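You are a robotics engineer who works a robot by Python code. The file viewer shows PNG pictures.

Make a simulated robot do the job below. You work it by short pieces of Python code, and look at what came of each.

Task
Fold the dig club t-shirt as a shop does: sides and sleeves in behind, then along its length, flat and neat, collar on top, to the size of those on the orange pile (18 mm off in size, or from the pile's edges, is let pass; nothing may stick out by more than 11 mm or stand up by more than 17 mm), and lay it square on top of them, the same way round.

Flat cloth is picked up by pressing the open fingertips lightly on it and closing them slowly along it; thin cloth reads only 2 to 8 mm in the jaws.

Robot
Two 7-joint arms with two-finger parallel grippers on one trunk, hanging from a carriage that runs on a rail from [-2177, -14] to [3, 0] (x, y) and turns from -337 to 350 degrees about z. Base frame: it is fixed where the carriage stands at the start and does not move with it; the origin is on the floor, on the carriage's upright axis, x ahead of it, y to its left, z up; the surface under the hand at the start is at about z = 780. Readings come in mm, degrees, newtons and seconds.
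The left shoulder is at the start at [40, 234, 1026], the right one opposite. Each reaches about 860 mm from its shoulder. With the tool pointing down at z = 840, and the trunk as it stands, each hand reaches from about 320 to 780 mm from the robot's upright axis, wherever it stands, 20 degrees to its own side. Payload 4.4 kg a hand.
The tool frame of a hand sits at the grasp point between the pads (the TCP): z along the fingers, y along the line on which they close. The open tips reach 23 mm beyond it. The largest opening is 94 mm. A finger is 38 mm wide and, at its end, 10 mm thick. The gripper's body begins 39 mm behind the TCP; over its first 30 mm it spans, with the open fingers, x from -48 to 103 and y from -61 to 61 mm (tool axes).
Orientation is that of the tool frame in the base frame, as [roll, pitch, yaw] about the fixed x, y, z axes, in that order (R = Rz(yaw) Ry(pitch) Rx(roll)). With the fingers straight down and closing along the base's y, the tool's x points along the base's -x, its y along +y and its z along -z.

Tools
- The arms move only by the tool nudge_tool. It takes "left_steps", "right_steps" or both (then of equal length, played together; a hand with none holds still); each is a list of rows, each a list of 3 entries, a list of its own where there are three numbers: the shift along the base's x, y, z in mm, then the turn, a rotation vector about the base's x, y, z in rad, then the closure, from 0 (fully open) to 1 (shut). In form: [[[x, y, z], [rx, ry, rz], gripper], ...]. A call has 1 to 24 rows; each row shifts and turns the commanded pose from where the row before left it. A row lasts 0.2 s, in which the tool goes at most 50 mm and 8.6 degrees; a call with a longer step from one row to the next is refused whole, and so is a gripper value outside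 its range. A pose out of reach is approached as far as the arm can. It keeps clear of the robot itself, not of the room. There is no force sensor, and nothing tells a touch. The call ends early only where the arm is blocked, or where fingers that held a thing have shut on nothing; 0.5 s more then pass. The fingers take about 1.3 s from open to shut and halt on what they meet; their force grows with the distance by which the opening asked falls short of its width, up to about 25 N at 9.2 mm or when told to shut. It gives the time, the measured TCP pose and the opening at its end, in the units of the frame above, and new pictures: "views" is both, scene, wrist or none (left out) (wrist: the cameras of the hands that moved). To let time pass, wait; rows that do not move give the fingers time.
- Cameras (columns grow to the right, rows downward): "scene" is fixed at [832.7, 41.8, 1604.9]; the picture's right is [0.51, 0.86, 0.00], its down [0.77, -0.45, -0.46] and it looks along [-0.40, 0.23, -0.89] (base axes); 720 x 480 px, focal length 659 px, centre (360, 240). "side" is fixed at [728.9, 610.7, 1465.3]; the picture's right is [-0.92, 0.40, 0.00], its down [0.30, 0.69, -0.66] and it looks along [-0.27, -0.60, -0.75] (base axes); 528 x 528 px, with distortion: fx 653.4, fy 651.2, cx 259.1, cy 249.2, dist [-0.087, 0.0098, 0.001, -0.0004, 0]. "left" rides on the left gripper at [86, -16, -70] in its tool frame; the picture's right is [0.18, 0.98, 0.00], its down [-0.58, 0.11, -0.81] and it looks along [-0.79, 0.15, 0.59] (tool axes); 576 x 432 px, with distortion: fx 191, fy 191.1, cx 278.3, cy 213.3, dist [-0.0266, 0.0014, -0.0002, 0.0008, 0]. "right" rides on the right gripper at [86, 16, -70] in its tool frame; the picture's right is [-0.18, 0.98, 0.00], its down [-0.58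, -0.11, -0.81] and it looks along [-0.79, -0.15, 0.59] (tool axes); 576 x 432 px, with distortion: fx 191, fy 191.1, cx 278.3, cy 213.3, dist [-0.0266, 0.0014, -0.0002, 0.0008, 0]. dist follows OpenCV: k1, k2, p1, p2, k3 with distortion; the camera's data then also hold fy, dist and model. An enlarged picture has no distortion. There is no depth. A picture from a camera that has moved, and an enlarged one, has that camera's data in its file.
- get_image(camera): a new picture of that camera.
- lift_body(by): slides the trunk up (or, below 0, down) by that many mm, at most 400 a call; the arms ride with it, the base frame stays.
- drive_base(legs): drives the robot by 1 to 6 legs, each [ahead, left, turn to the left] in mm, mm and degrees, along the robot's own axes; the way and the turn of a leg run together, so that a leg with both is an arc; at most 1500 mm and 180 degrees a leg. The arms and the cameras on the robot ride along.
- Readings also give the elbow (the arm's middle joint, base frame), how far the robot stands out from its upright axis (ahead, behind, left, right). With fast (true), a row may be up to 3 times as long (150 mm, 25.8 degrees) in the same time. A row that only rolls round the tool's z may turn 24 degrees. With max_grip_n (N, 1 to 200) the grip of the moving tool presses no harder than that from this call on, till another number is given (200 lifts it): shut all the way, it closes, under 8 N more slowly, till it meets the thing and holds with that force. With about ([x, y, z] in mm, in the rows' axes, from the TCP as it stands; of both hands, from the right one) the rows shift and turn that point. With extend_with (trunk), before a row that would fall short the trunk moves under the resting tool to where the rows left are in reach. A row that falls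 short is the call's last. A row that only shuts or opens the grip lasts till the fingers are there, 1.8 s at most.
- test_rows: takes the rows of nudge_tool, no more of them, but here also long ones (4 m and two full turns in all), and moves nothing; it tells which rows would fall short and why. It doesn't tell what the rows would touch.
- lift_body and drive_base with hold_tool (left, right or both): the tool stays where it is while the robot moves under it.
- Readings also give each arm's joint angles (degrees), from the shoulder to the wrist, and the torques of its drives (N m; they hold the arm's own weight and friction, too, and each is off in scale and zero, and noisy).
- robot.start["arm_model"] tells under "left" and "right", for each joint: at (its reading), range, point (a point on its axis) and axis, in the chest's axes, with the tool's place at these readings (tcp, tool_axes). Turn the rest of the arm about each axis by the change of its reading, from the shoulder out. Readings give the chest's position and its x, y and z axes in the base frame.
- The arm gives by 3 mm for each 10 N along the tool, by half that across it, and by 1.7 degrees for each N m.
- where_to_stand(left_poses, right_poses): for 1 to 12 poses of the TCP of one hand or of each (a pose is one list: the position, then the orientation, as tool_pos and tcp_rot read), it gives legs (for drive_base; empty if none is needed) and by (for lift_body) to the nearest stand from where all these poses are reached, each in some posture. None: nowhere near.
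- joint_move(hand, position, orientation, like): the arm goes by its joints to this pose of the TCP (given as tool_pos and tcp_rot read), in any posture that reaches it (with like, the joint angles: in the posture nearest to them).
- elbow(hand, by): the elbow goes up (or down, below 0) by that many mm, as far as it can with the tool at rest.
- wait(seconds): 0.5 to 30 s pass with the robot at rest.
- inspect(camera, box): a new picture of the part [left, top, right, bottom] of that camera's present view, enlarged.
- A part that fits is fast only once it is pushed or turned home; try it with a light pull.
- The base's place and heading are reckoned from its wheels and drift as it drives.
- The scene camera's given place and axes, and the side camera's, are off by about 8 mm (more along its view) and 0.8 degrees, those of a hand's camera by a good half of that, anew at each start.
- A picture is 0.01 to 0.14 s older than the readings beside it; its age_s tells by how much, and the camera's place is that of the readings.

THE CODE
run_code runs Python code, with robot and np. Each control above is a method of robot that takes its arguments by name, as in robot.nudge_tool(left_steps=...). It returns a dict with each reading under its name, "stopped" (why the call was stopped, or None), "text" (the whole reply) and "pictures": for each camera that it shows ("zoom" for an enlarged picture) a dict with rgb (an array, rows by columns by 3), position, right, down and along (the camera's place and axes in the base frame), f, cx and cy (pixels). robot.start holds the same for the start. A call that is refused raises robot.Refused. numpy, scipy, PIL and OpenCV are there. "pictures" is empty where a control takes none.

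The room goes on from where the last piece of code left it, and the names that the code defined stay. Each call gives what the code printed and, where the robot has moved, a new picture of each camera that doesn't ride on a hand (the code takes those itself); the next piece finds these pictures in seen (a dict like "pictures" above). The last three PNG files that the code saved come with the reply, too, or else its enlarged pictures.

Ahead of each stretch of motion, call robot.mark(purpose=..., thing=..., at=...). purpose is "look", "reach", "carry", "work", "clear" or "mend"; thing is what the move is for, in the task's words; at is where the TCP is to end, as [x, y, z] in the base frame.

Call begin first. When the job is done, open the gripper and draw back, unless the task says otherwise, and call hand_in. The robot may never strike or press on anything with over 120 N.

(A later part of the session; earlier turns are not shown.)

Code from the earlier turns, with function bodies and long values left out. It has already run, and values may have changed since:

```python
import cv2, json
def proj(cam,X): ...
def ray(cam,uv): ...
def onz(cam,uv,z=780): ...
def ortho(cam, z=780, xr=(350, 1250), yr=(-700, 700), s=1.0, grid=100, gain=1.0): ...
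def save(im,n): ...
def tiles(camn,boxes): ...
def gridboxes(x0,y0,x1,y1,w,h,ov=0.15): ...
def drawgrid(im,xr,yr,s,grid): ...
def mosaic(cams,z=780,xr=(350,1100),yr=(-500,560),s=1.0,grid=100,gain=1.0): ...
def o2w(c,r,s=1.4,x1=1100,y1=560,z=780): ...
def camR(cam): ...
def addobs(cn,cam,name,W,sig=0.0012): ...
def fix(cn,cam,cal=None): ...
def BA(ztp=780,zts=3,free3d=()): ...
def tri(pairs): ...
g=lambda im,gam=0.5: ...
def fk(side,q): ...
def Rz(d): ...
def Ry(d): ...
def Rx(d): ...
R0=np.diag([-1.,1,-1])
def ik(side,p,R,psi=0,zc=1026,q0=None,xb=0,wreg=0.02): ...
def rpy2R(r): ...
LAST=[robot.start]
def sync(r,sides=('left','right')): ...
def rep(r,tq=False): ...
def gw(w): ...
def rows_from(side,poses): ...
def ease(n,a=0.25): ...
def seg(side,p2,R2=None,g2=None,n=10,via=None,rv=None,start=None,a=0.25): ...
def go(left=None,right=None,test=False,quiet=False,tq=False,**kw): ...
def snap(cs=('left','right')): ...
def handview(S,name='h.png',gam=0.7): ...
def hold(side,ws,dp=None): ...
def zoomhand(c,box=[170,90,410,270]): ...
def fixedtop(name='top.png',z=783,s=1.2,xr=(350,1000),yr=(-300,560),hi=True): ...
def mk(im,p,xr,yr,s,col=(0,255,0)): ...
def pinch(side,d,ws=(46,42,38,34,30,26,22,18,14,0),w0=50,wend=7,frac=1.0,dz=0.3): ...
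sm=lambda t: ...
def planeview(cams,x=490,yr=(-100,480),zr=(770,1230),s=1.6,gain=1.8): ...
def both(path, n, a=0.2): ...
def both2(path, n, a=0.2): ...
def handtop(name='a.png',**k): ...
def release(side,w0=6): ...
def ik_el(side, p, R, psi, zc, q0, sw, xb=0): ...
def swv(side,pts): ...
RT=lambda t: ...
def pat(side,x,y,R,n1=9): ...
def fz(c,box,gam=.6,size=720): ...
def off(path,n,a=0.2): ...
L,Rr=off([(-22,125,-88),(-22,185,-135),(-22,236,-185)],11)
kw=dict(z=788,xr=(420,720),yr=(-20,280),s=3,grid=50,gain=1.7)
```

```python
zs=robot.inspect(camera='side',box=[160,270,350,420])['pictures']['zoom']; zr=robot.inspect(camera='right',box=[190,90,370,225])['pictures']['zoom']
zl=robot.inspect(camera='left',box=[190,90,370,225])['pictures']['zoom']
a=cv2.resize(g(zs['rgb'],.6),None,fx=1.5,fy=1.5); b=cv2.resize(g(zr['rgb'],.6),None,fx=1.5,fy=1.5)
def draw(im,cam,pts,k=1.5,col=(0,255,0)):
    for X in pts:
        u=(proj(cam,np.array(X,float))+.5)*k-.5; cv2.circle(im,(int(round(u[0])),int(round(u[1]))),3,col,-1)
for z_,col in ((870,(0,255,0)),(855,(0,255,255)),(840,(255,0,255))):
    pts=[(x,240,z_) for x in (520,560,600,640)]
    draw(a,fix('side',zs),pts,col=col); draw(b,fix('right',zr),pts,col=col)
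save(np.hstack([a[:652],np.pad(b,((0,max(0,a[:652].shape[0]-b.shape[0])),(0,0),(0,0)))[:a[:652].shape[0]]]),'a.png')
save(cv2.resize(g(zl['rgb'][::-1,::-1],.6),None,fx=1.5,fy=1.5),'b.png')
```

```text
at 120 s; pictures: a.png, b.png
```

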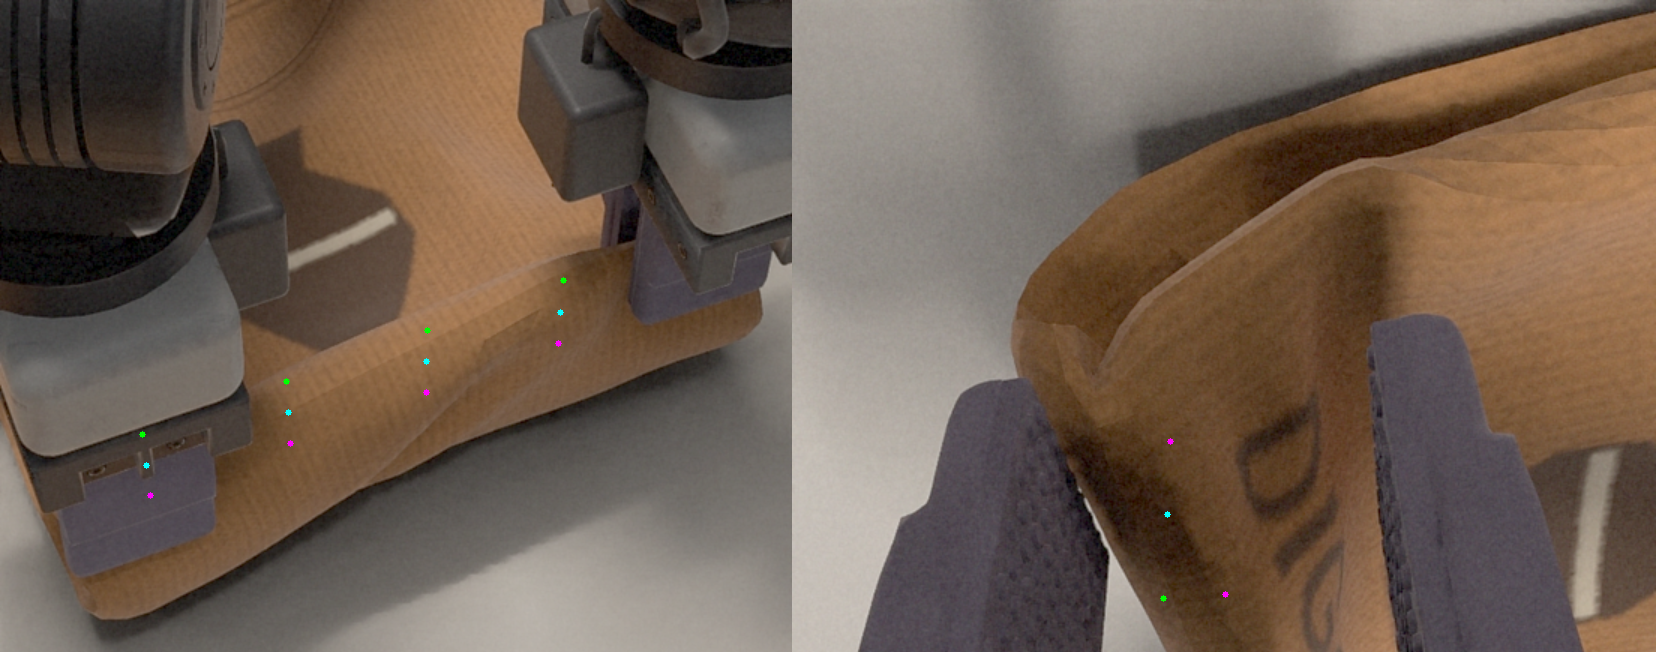

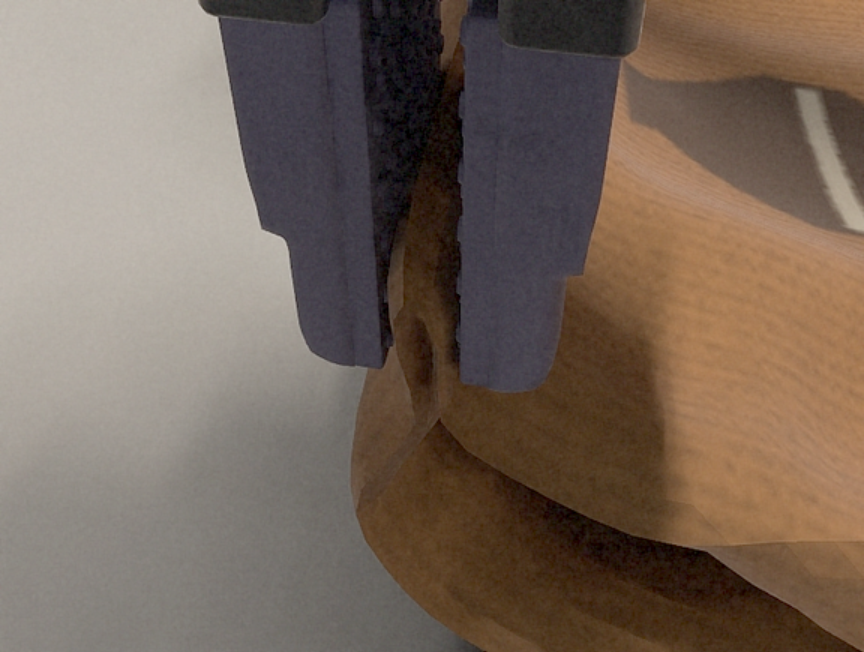

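```python
S=snap()
handview(S,'h.png')
sc=robot.get_image(camera='scene')['pictures']['scene']; sd=robot.get_image(camera='side')['pictures']['side']
save(np.hstack([cv2.resize(g(sc['rgb'],.7),(1080,720)),cv2.resize(g(sd['rgb'],.6),(720,720))]),'f.png')
for cn,c in (('scene',sc),('side',sd)):
    print(cn,proj(fix(cn,c),np.array([[558,245,865.],[480,237,872],[645,230,872],[558,20,790]])))
save(np.hstack([fz('scene',[220,130,460,370]),fz('side',[170,120,410,360])]),'z.png')
```

```text
scene [[398.16855058 276.24882619]
 [360.03821893 228.88867335]
 [427.58779793 338.17007378]
 [243.86482239 385.81684292]]
side [[265.86342365 334.97266566]
 [326.06378063 302.95900673]
 [185.9312761  347.68528356]
 [198.97756909 241.19205883]]
at 120 s; pictures: h.png, f.png, z.png
```

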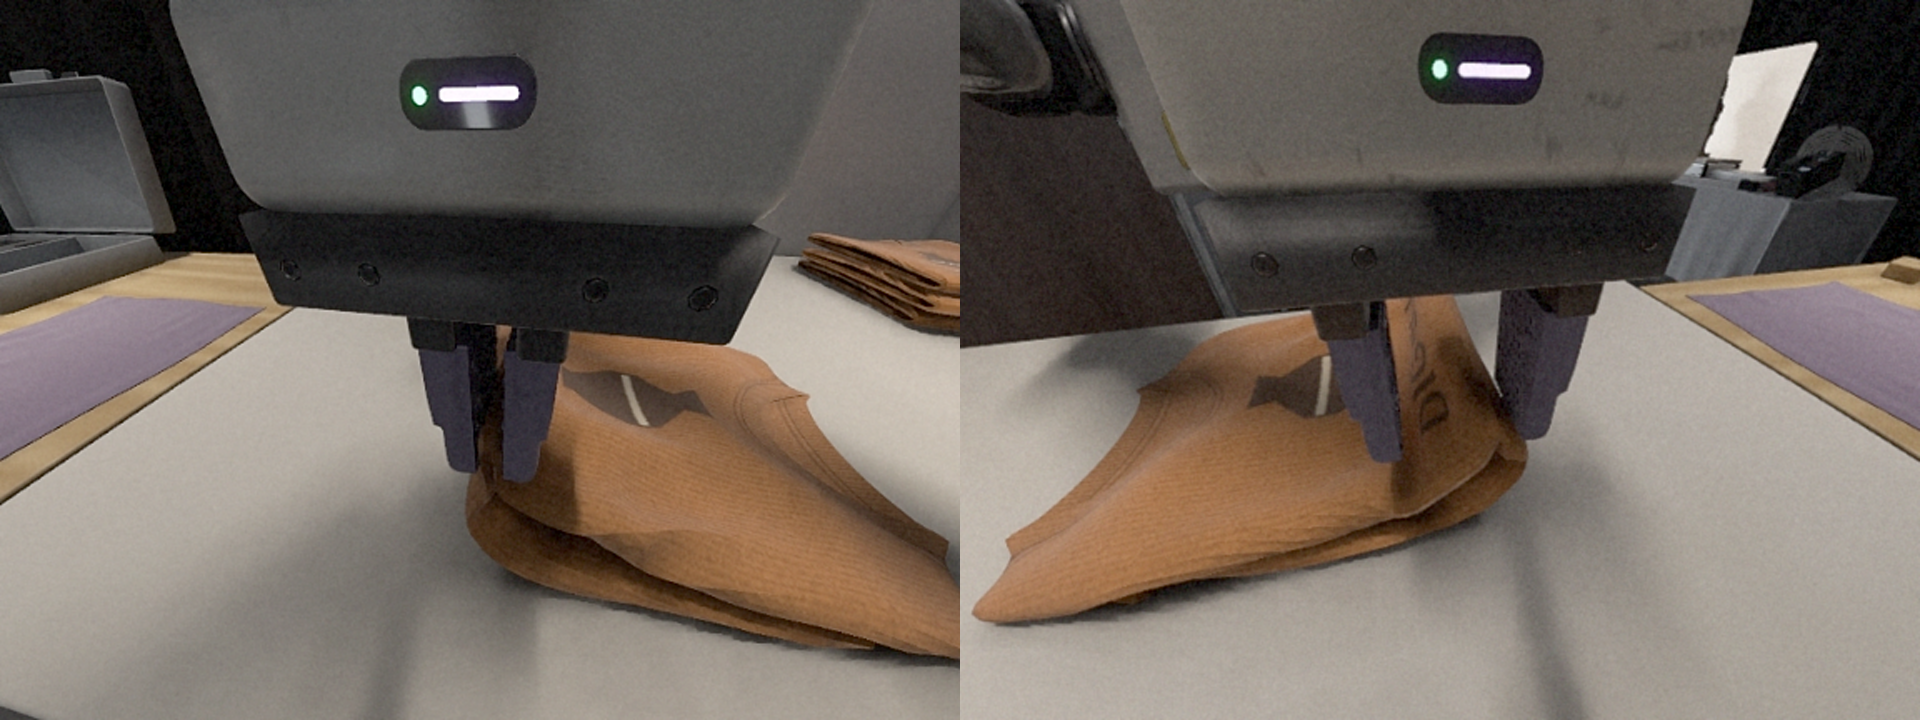

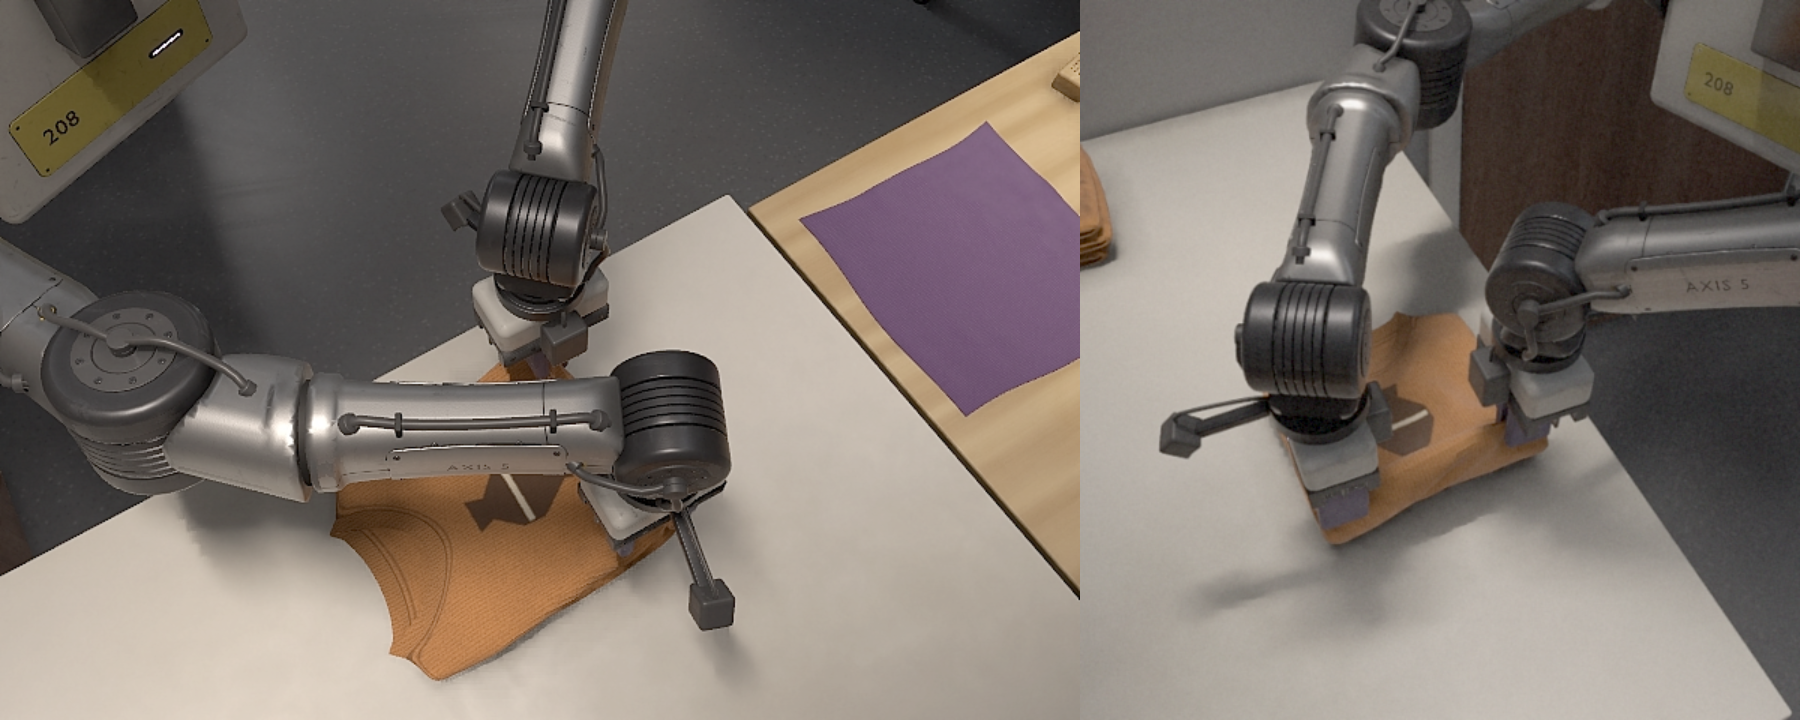

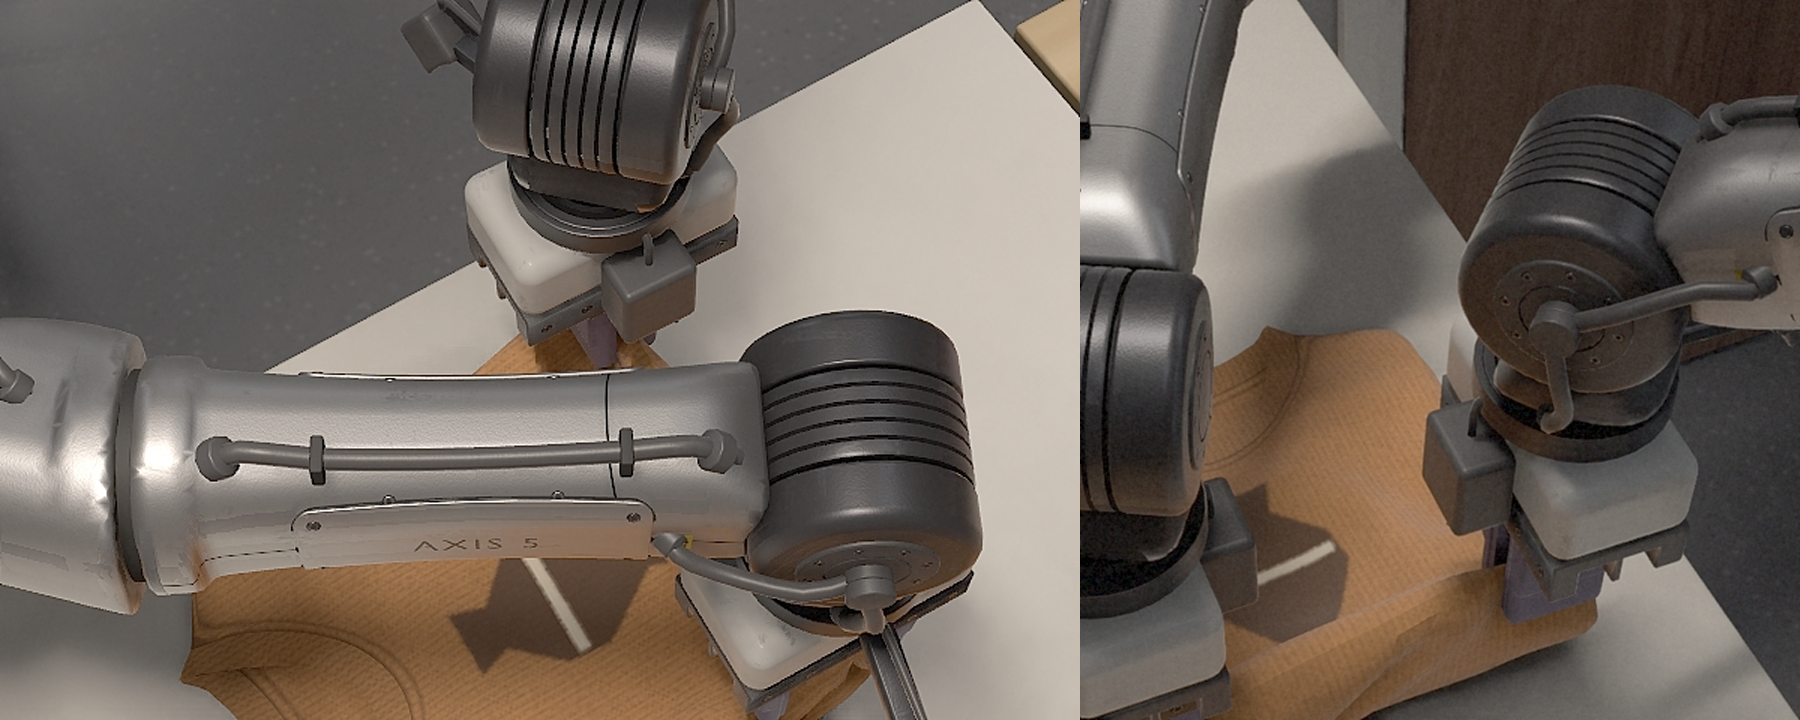

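```python
RL=Rz(-2)@Ry(-17)@R0; RR=Rz(-2)@Ry(12)@Rz(180)@R0
A=seg('left',[470.5,237.5,871],RL,n=7); A=A+[A[-1]]*4
B=seg('right',[556,238,866],RR,g2=gw(54),n=11,via=[610,238,872])
go(A,B,test=True)
for s,P in (('left',A[-1]),('right',B[-1])):
    q,e,pts=ik(s,P[0],P[1],21.7,1025,LAST[0][s+'_joint angles']); print(s,q.round(),round(e,1),pts[3].round(),pts[5].round())
# block gap
def blk(P,zs=(-39,-50,-69,-95)): return np.array([P[0]+P[1]@np.array([-48,0,z]) for z in zs])
print(blk(A[-1]).round(),blk(B[-1]).round())
```

```text
max step [(np.float64(1.5), np.float64(2.6)), (np.float64(11.3), np.float64(1.3))]
every row is in reach
left [ 116.   20. -124.  106.   93.  -52.   59.] 0.0 [ 220.  451. 1169.] [ 423.  239. 1026.]
right [  92.    6.  -95.   59.  106.  -90. -103.] 0.0 [ 475.  -69. 1038.] [ 590.  237. 1024.]
[[505. 236. 922.]
 [502. 236. 933.]
 [496. 237. 951.]
 [489. 237. 976.]] [[517. 239. 914.]
 [519. 239. 925.]
 [523. 239. 943.]
 [529. 239. 969.]]
at 120 s; pictures: scene, side
```

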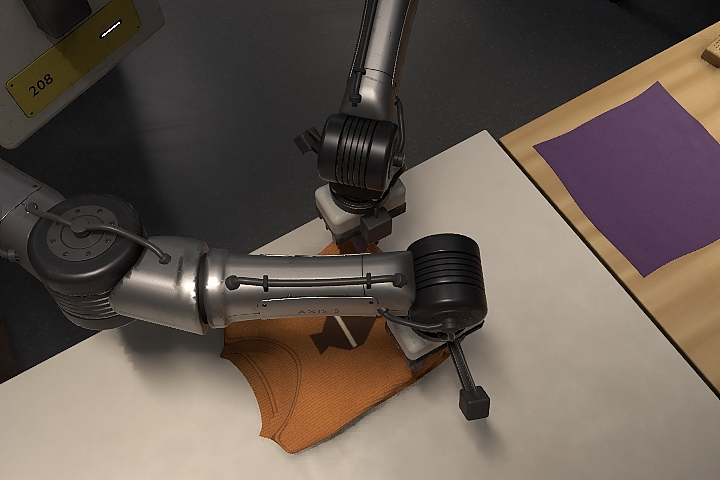

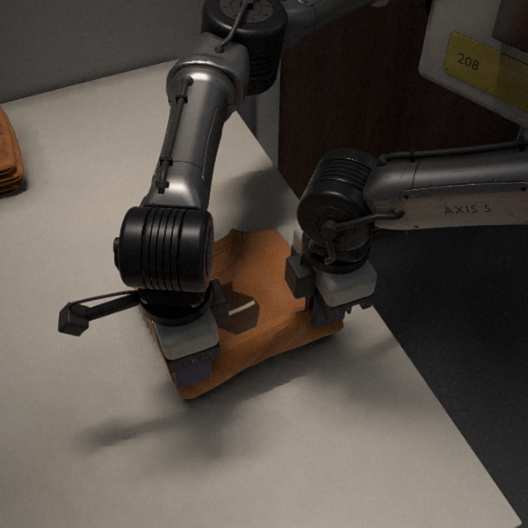

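```python
robot.mark(purpose='reach',thing='dig club t-shirt (centre of the length fold)',at=[556,238,866])
r=go(A,B,tq=True)
S=snap()
save(np.hstack([zoomhand('left'),zoomhand('right')]),'h.png')
save(np.hstack([fz('scene',[220,160,480,420]),fz('side',[140,200,380,440])]),'z.png')
```

```text
t 122.6 stopped None base [-1.7, -3.5, 21.7] chest [-0.0, -0.0, 1024.6] out [720.0, 90.0, 410.0, 310.0]
  left [470.4 237.6 870.7] err [-0.1  0.1 -0.3] rerr [ 0.2  0.1 -0.1] w 7.8 q [118, 19, -125, 106, 94, -51, 58] elb [220.0, 446.0, 1176.0]
    tq [22.75, -0.2, 7.78, -3.25, -0.18, 0.15, 0.0]
  right [556.1 238.8 865.7] err [ 0.1  0.8 -0.3] rerr [ 0.1 -0.3  0.2] w 54.7 q [93, 6, -97, 59, 108, -89, -104] elb [475.0, -68.0, 1043.0]
    tq [25.57, 0.51, 7.52, -1.1, -0.04, -0.03, -0.23]
at 123 s; pictures: scene, side, h.png, z.png
```

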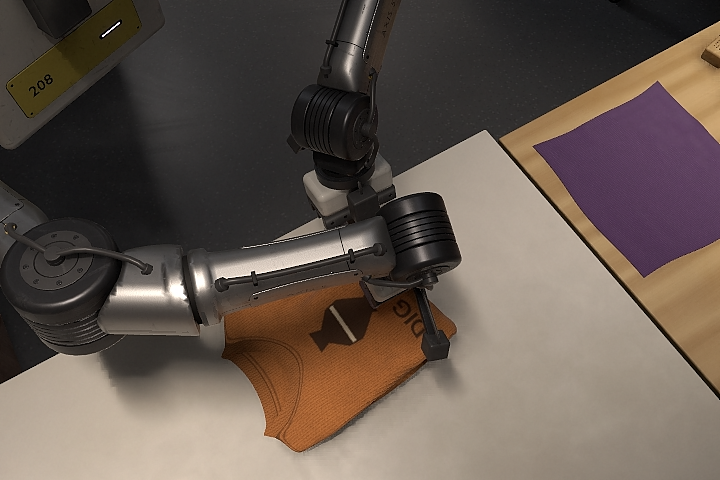

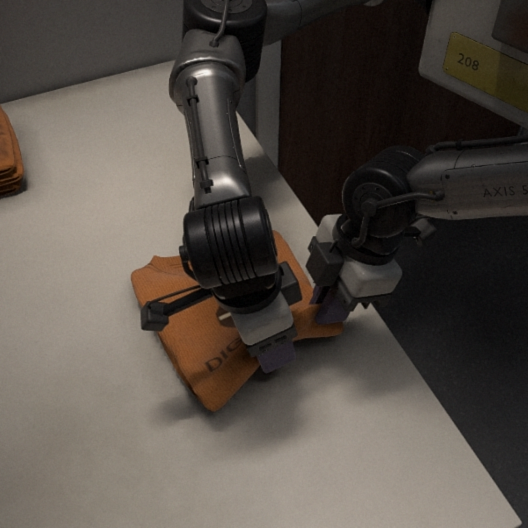

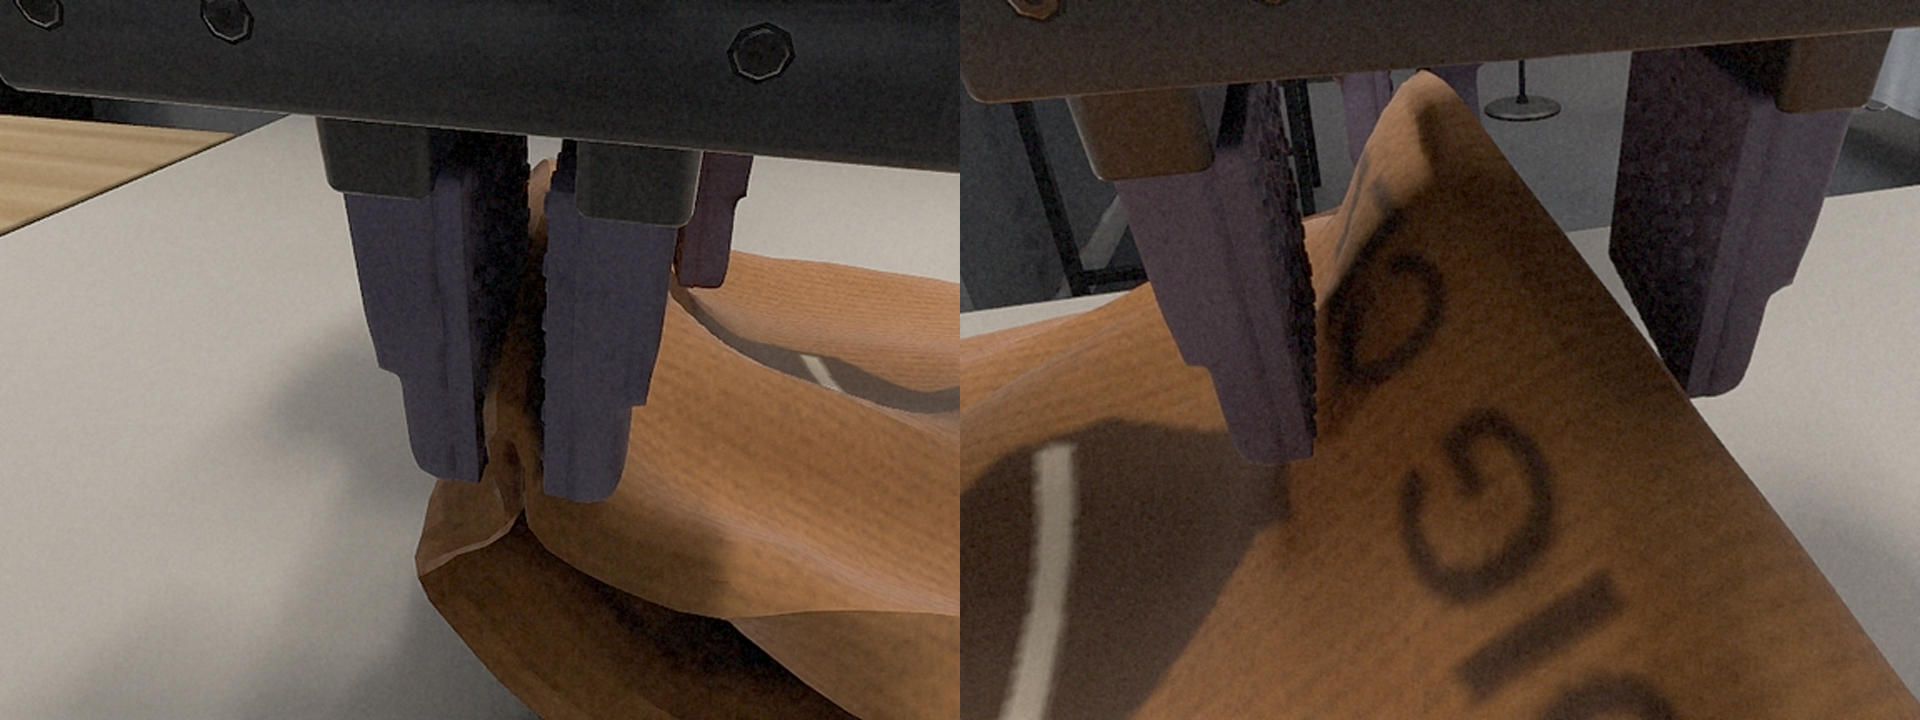

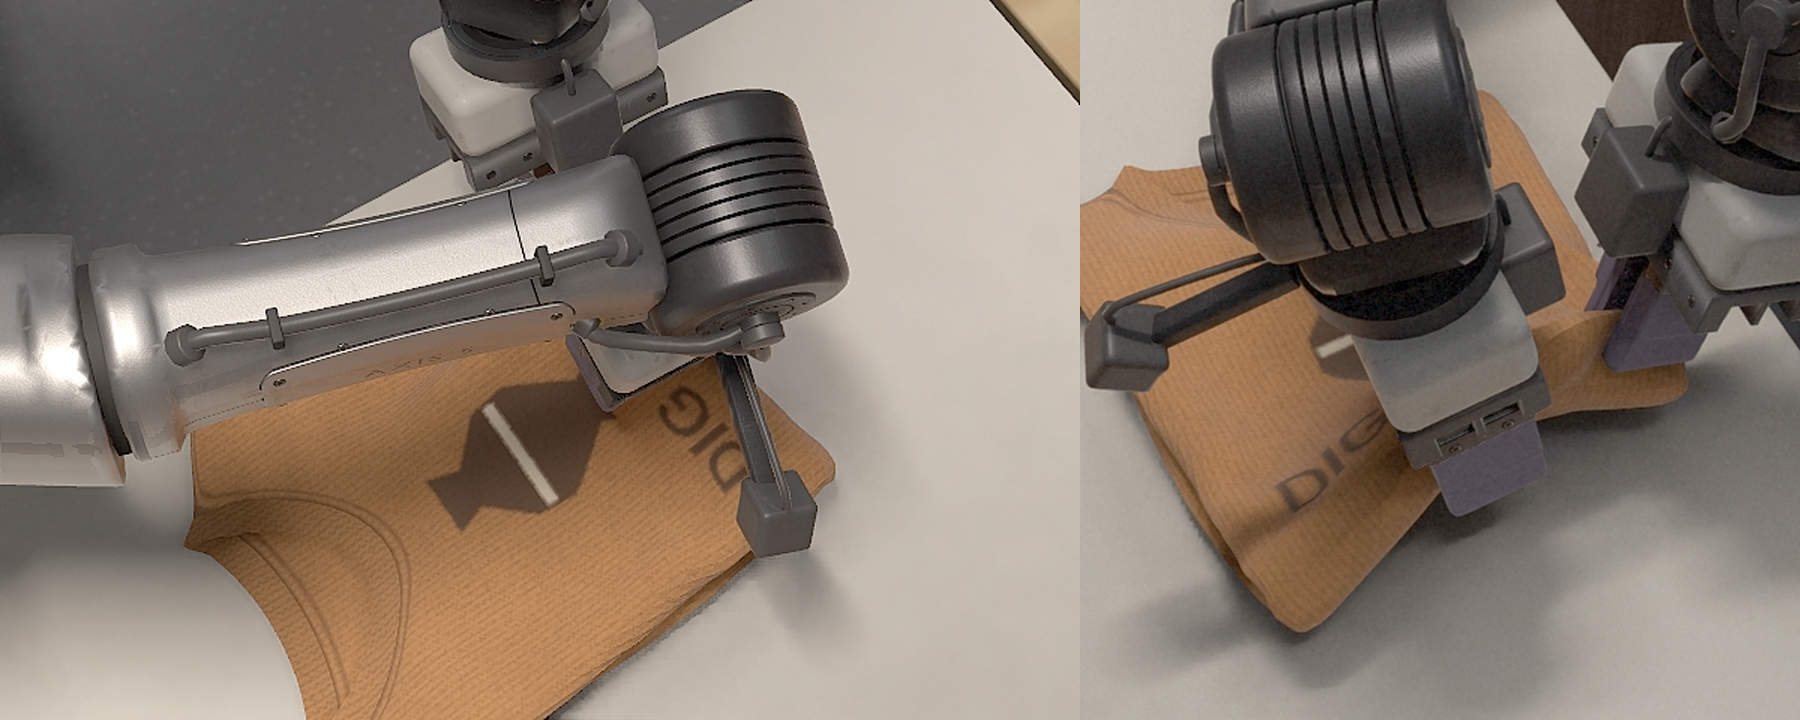

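```python
zr=robot.inspect(camera='right',box=[150,40,430,250])['pictures']['zoom']
zs=robot.inspect(camera='side',box=[180,280,350,450])['pictures']['zoom']
zc=robot.inspect(camera='scene',box=[330,240,490,380])['pictures']['zoom']
print(zr['rgb'].shape,zs['rgb'].shape,zc['rgb'].shape)
save(g(zr['rgb'],.6),'a.png');save(g(zs['rgb'],.55),'b.png');save(g(zc['rgb'],.6),'c.png')
```

```text
(435, 576, 3) (528, 528, 3) (480, 720, 3)
at 123 s; pictures: a.png, b.png, c.png
```

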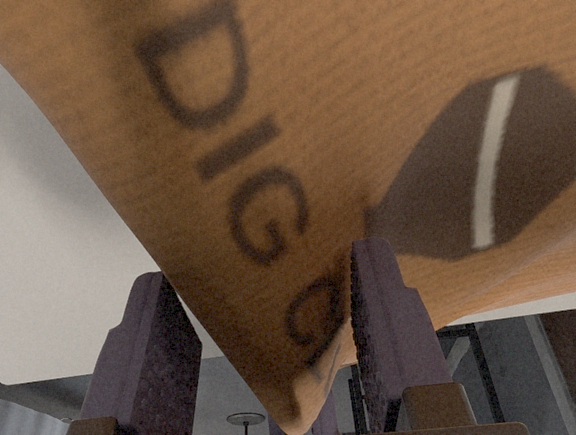

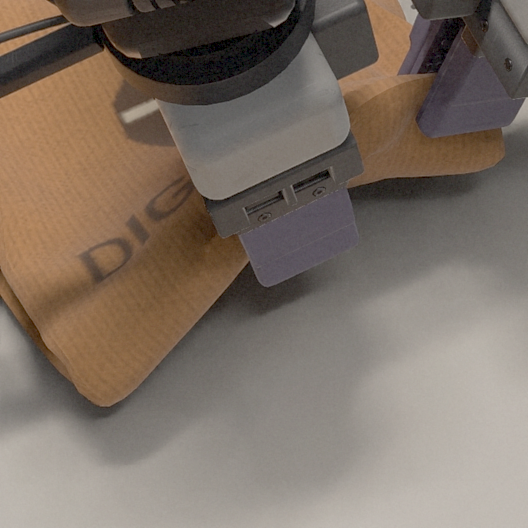

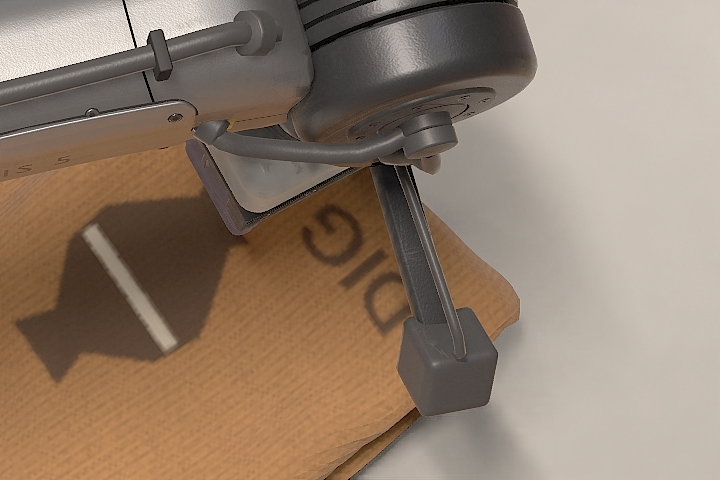

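```python
ZR,ZS,ZC=fix('right',zr),fix('side',zs),fix('scene',zc)
print('I bottom',tri([(ZR,(203,172)),(ZS,(140,243)),(ZC,(381,258))]))
print('I top',tri([(ZR,(272,124)),(ZS,(124,213)),(ZC,(343,283))]))
print('G centre',tri([(ZR,(268,215)),(ZC,(331,233))]))
print('corner',tri([(ZS,(107,405)),(ZC,(519,310))]))
print('stripe far',tri([(ZR,(508,78)),(ZC,(170,349)),(ZS,(124,118))]))
print('stripe near',tri([(ZR,(483,247)),(ZC,(91,229))]))
for uv in [(0,65),(80,165),(160,268),(220,355),(280,428)]:
    o=np.array(ZR['position']); d=ray(ZR,uv); 
    d=d[1] if isinstance(d,tuple) else d
    print(uv,[ (o+d*(z-o[2])/d[2]).round().tolist() for z in (880,860,850,840,830)])
for uv in [(125,398),(180,340),(245,268)]:
    print(uv,[np.round(onz(ZS,uv,z)).tolist() for z in (850,840,830,820,810)])
for uv in [(430,218),(470,255),(510,290)]:
    print(uv,[np.round(onz(ZC,uv,z)).tolist() for z in (850,840,830,820,810)])
```

```text
I bottom (array([605.5727507 , 242.09963945, 845.03574712]), [2.2, 1.8, 1.1])
I top (array([606.02748781, 226.06667778, 839.41921068]), [0.1, 0.4, 0.3])
G centre (array([589.75371646, 230.65444763, 847.19303424]), [0.1, 0.1])
corner (array([638.01027705, 282.24797675, 812.28484586]), [2.0, 2.0])
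stripe far (array([584.342312  , 165.53145214, 808.45234271]), [0.9, 1.2, 0.4])
stripe near (array([534.91831792, 161.70809614, 824.48178721]), [0.7, 0.7])
Traceback (most recent call last):
  File "code67", line 11, in <module>
    print(uv,[ (o+d*(z-o[2])/d[2]).round().tolist() for z in (880,860,850,840,830)])
                             ~^^^
IndexError: index 2 is out of bounds for axis 0 with size 1
at 123 s; pictures: none, as the robot has not moved
```

```python
for uv in [(0,65),(80,165),(160,268),(220,355),(280,428)]:
    print(uv,[np.round(onz(ZR,uv,z)).ravel().tolist() for z in (880,870,860,850,840,830)])
for uv in [(125,398),(180,340),(245,268)]:
    print(uv,[np.round(onz(ZS,uv,z)).ravel().tolist() for z in (850,840,830,820,810)])
for uv in [(430,218),(470,255),(510,290)]:
    print(uv,[np.round(onz(ZC,uv,z)).ravel().tolist() for z in (850,840,830,820,810)])
print(ZR['position'])
```

```text
(0, 65) [[642.0, 244.0, 880.0], [639.0, 251.0, 870.0], [635.0, 257.0, 860.0], [631.0, 264.0, 850.0], [628.0, 270.0, 840.0], [624.0, 277.0, 830.0]]
(80, 165) [[633.0, 244.0, 880.0], [626.0, 250.0, 870.0], [620.0, 256.0, 860.0], [614.0, 263.0, 850.0], [607.0, 269.0, 840.0], [601.0, 276.0, 830.0]]
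(160, 268) [[615.0, 243.0, 880.0], [604.0, 249.0, 870.0], [593.0, 256.0, 860.0], [582.0, 262.0, 850.0], [570.0, 268.0, 840.0], [559.0, 275.0, 830.0]]
(220, 355) [[585.0, 244.0, 880.0], [565.0, 250.0, 870.0], [546.0, 257.0, 860.0], [526.0, 263.0, 850.0], [507.0, 270.0, 840.0], [487.0, 277.0, 830.0]]
(280, 428) [[520.0, 242.0, 880.0], [483.0, 248.0, 870.0], [446.0, 254.0, 860.0], [409.0, 260.0, 850.0], [371.0, 266.0, 840.0], [334.0, 272.0, 830.0]]
(125, 398) [[635.0, 301.0, 850.0], [633.0, 296.0, 840.0], [632.0, 291.0, 830.0], [630.0, 286.0, 820.0], [629.0, 281.0, 810.0]]
(180, 340) [[610.0, 288.0, 850.0], [608.0, 283.0, 840.0], [606.0, 278.0, 830.0], [604.0, 272.0, 820.0], [602.0, 267.0, 810.0]]
(245, 268) [[578.0, 271.0, 850.0], [575.0, 265.0, 840.0], [573.0, 260.0, 830.0], [570.0, 254.0, 820.0], [568.0, 249.0, 810.0]]
(430, 218) [[604.0, 263.0, 850.0], [601.0, 266.0, 840.0], [598.0, 269.0, 830.0], [595.0, 272.0, 820.0], [592.0, 275.0, 810.0]]
(470, 255) [[623.0, 268.0, 850.0], [620.0, 271.0, 840.0], [618.0, 274.0, 830.0], [615.0, 277.0, 820.0], [612.0, 280.0, 810.0]]
(510, 290) [[641.0, 272.0, 850.0], [639.0, 275.0, 840.0], [636.0, 278.0, 830.0], [634.0, 282.0, 820.0], [631.0, 285.0, 810.0]]
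[655.61514934 219.94796171 916.34058053]
at 123 s; pictures: none, as the robot has not moved
```

```python
RR2=Rz(1)@Rx(-30)@Ry(12)@Rz(180)@R0
B=seg('right',[555,248,852],RR2,g2=gw(60),n=8,via=[556,254,866])
for p,R,gg in B:
    w=94*(1-gg); 
    print(p.round(),'+y tip far corner',(p+R@np.array([19,-w/2,23])).round(),'-y tip',(p+R@np.array([0,w/2,23])).round(),'block',(p+R@np.array([-48,0,-45])).round(),'cam',(p+R@np.array([86,16,-70])).round())
go(None,B,test=True)
```

```text
[556. 240. 866.] +y tip far corner [571. 266. 839.] -y tip [550. 212. 844.] block [518. 243. 920.] cam [654. 222. 917.]
[556. 243. 865.] +y tip far corner [570. 268. 836.] -y tip [550. 214. 846.] block [518. 250. 919.] cam [654. 230. 918.]
[556. 246. 864.] +y tip far corner [570. 269. 833.] -y tip [551. 215. 847.] block [518. 257. 917.] cam [654. 238. 917.]
[556. 248. 862.] +y tip far corner [570. 269. 830.] -y tip [551. 215. 848.] block [518. 263. 915.] cam [654. 245. 916.]
[556. 250. 860.] +y tip far corner [569. 268. 825.] -y tip [551. 215. 849.] block [518. 268. 911.] cam [654. 251. 913.]
[555. 250. 857.] +y tip far corner [569. 266. 821.] -y tip [551. 213. 848.] block [517. 271. 906.] cam [654. 256. 910.]
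[555. 249. 854.] +y tip far corner [569. 263. 816.] -y tip [551. 212. 848.] block [517. 274. 901.] cam [654. 260. 906.]
[555. 248. 852.] +y tip far corner [569. 261. 814.] -y tip [551. 211. 848.] block [517. 274. 899.] cam [653. 261. 904.]
max step [(np.float64(3.6), np.float64(4.6))]
every row is in reach
at 123 s; pictures: scene, side
```

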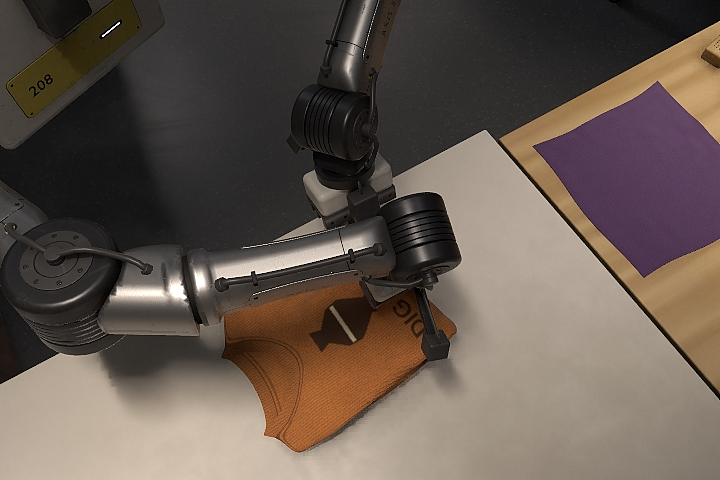

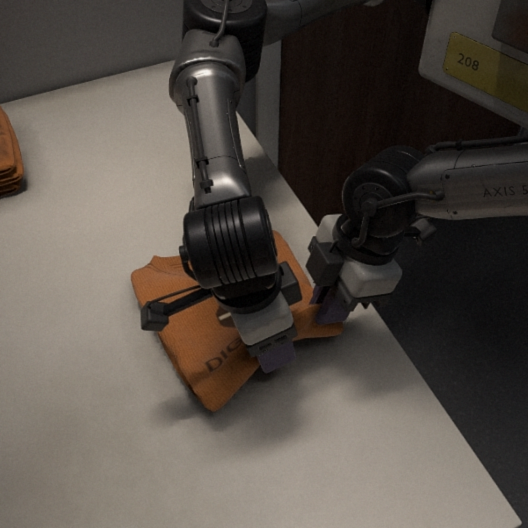

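```python
robot.mark(purpose='reach',thing='dig club t-shirt (centre of the length fold)',at=[555,248,852])
r=go(None,B,tq=True)
S=snap()
save(np.hstack([zoomhand('left',[130,60,410,270]),zoomhand('right',[150,40,430,250])]),'h.png')
save(np.hstack([fz('scene',[220,160,480,420]),fz('side',[140,200,380,440])]),'z.png')
```

```text
t 125.0 stopped None base [-1.8, -3.5, 21.7] chest [-0.3, 0.1, 1024.6] out [730.0, 90.0, 410.0, 310.0]
  left [470.3 237.6 871.4] err [-0.2  0.1  0.4] rerr [ 0.2  0.1 -0.1] w 7.8 q [118, 19, -125, 106, 95, -51, 58] elb [220.0, 446.0, 1176.0]
    tq [23.09, 0.67, 7.54, -3.35, -0.16, 0.16, 0.04]
  right [554.8 249.1 853.3] err [-0.2  1.1  1.3] rerr [ 2.3  0.1 -0.4] w 60.6 q [90, -20, -107, 16, 102, -114, -122] elb [386.0, 67.0, 1014.0]
    tq [25.32, 0.62, 2.28, -1.63, -0.28, -0.35, -0.18]
at 125 s; pictures: scene, side, h.png, z.png
```

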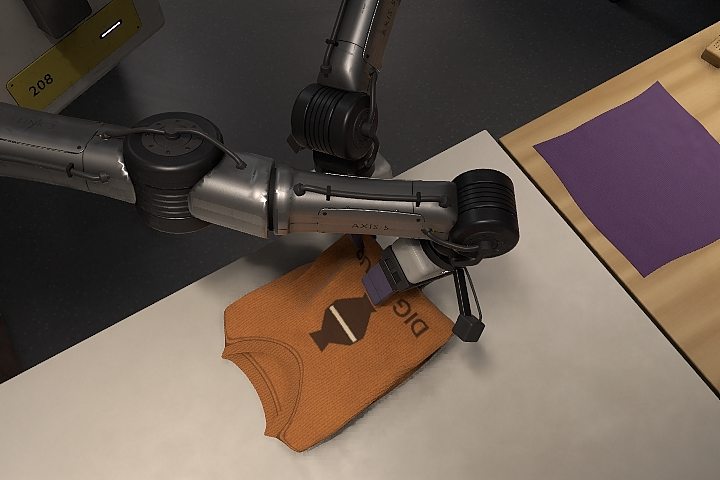

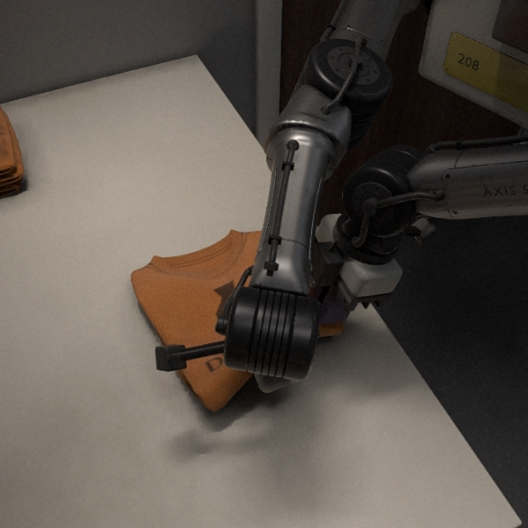

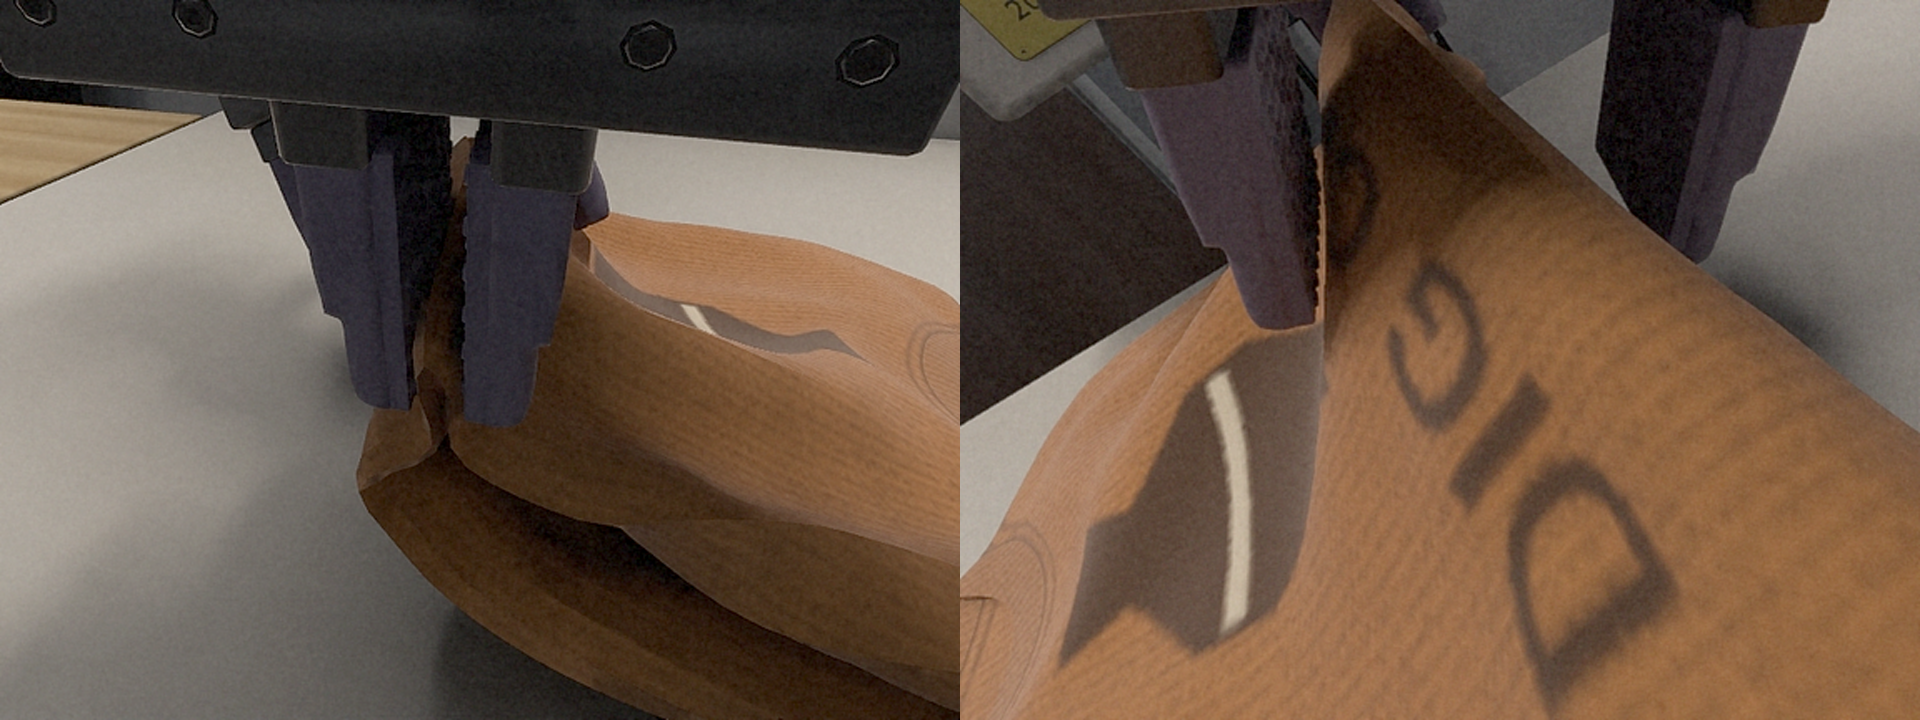

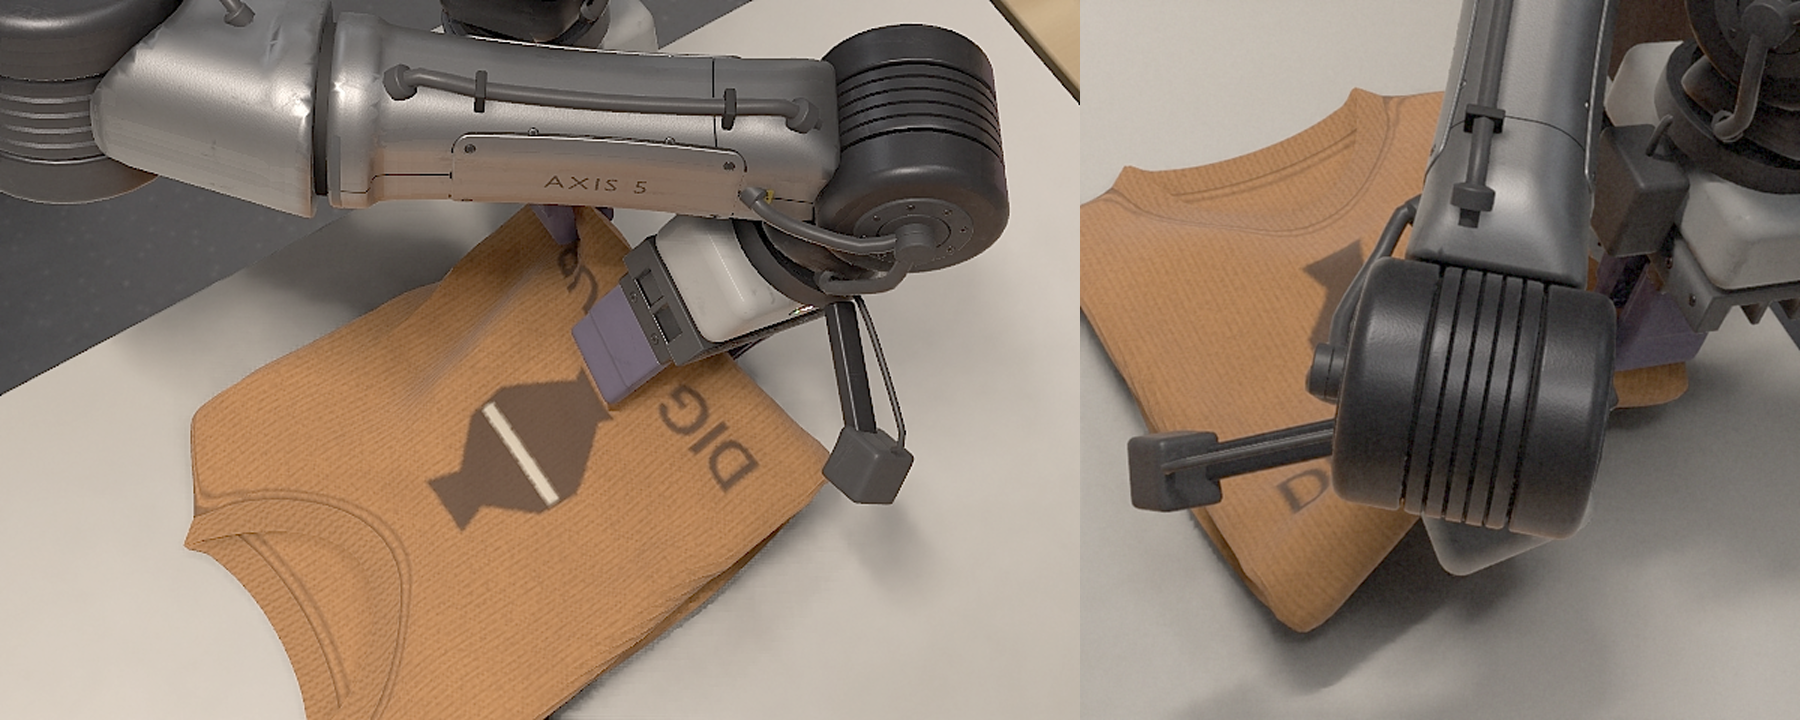

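```python
robot.mark(purpose='reach',thing='dig club t-shirt (grip the centre of the fold)',at=[558,247,852])
B=hold('right',[50,41,33,26,19,0],dp=[3,-1.5,0])
B=B+[B[-1]]
r=go(None,B,tq=True)
S=snap()
save(np.hstack([zoomhand('left',[130,60,410,270]),zoomhand('right',[150,40,430,250])]),'h.png')
save(np.hstack([fz('scene',[220,160,480,420]),fz('side',[140,200,380,440])]),'z.png')
```

```text
t 128.1 stopped None base [-1.7, -3.5, 21.7] chest [-0.1, -0.0, 1025.3] out [740.0, 90.0, 410.0, 310.0]
  left [470.7 237.7 871.1] err [0.2 0.2 0.1] rerr [ 0.2  0.2 -0.1] w 7.8 q [117, 19, -125, 106, 94, -51, 58] elb [220.0, 446.0, 1176.0]
    tq [22.23, 0.33, 7.82, -2.98, -0.07, 0.15, -0.01]
  right [556.5 248.2 853.9] err [-1.5  1.7  1.9] rerr [ 2.1  0.1 -0.3] w 5.3 q [89, -21, -108, 12, 101, -115, -124] elb [378.0, 74.0, 1011.0]
    tq [25.22, 0.93, 1.92, -1.74, -0.3, -0.19, -0.21]
at 128 s; pictures: scene, side, h.png, z.png
```

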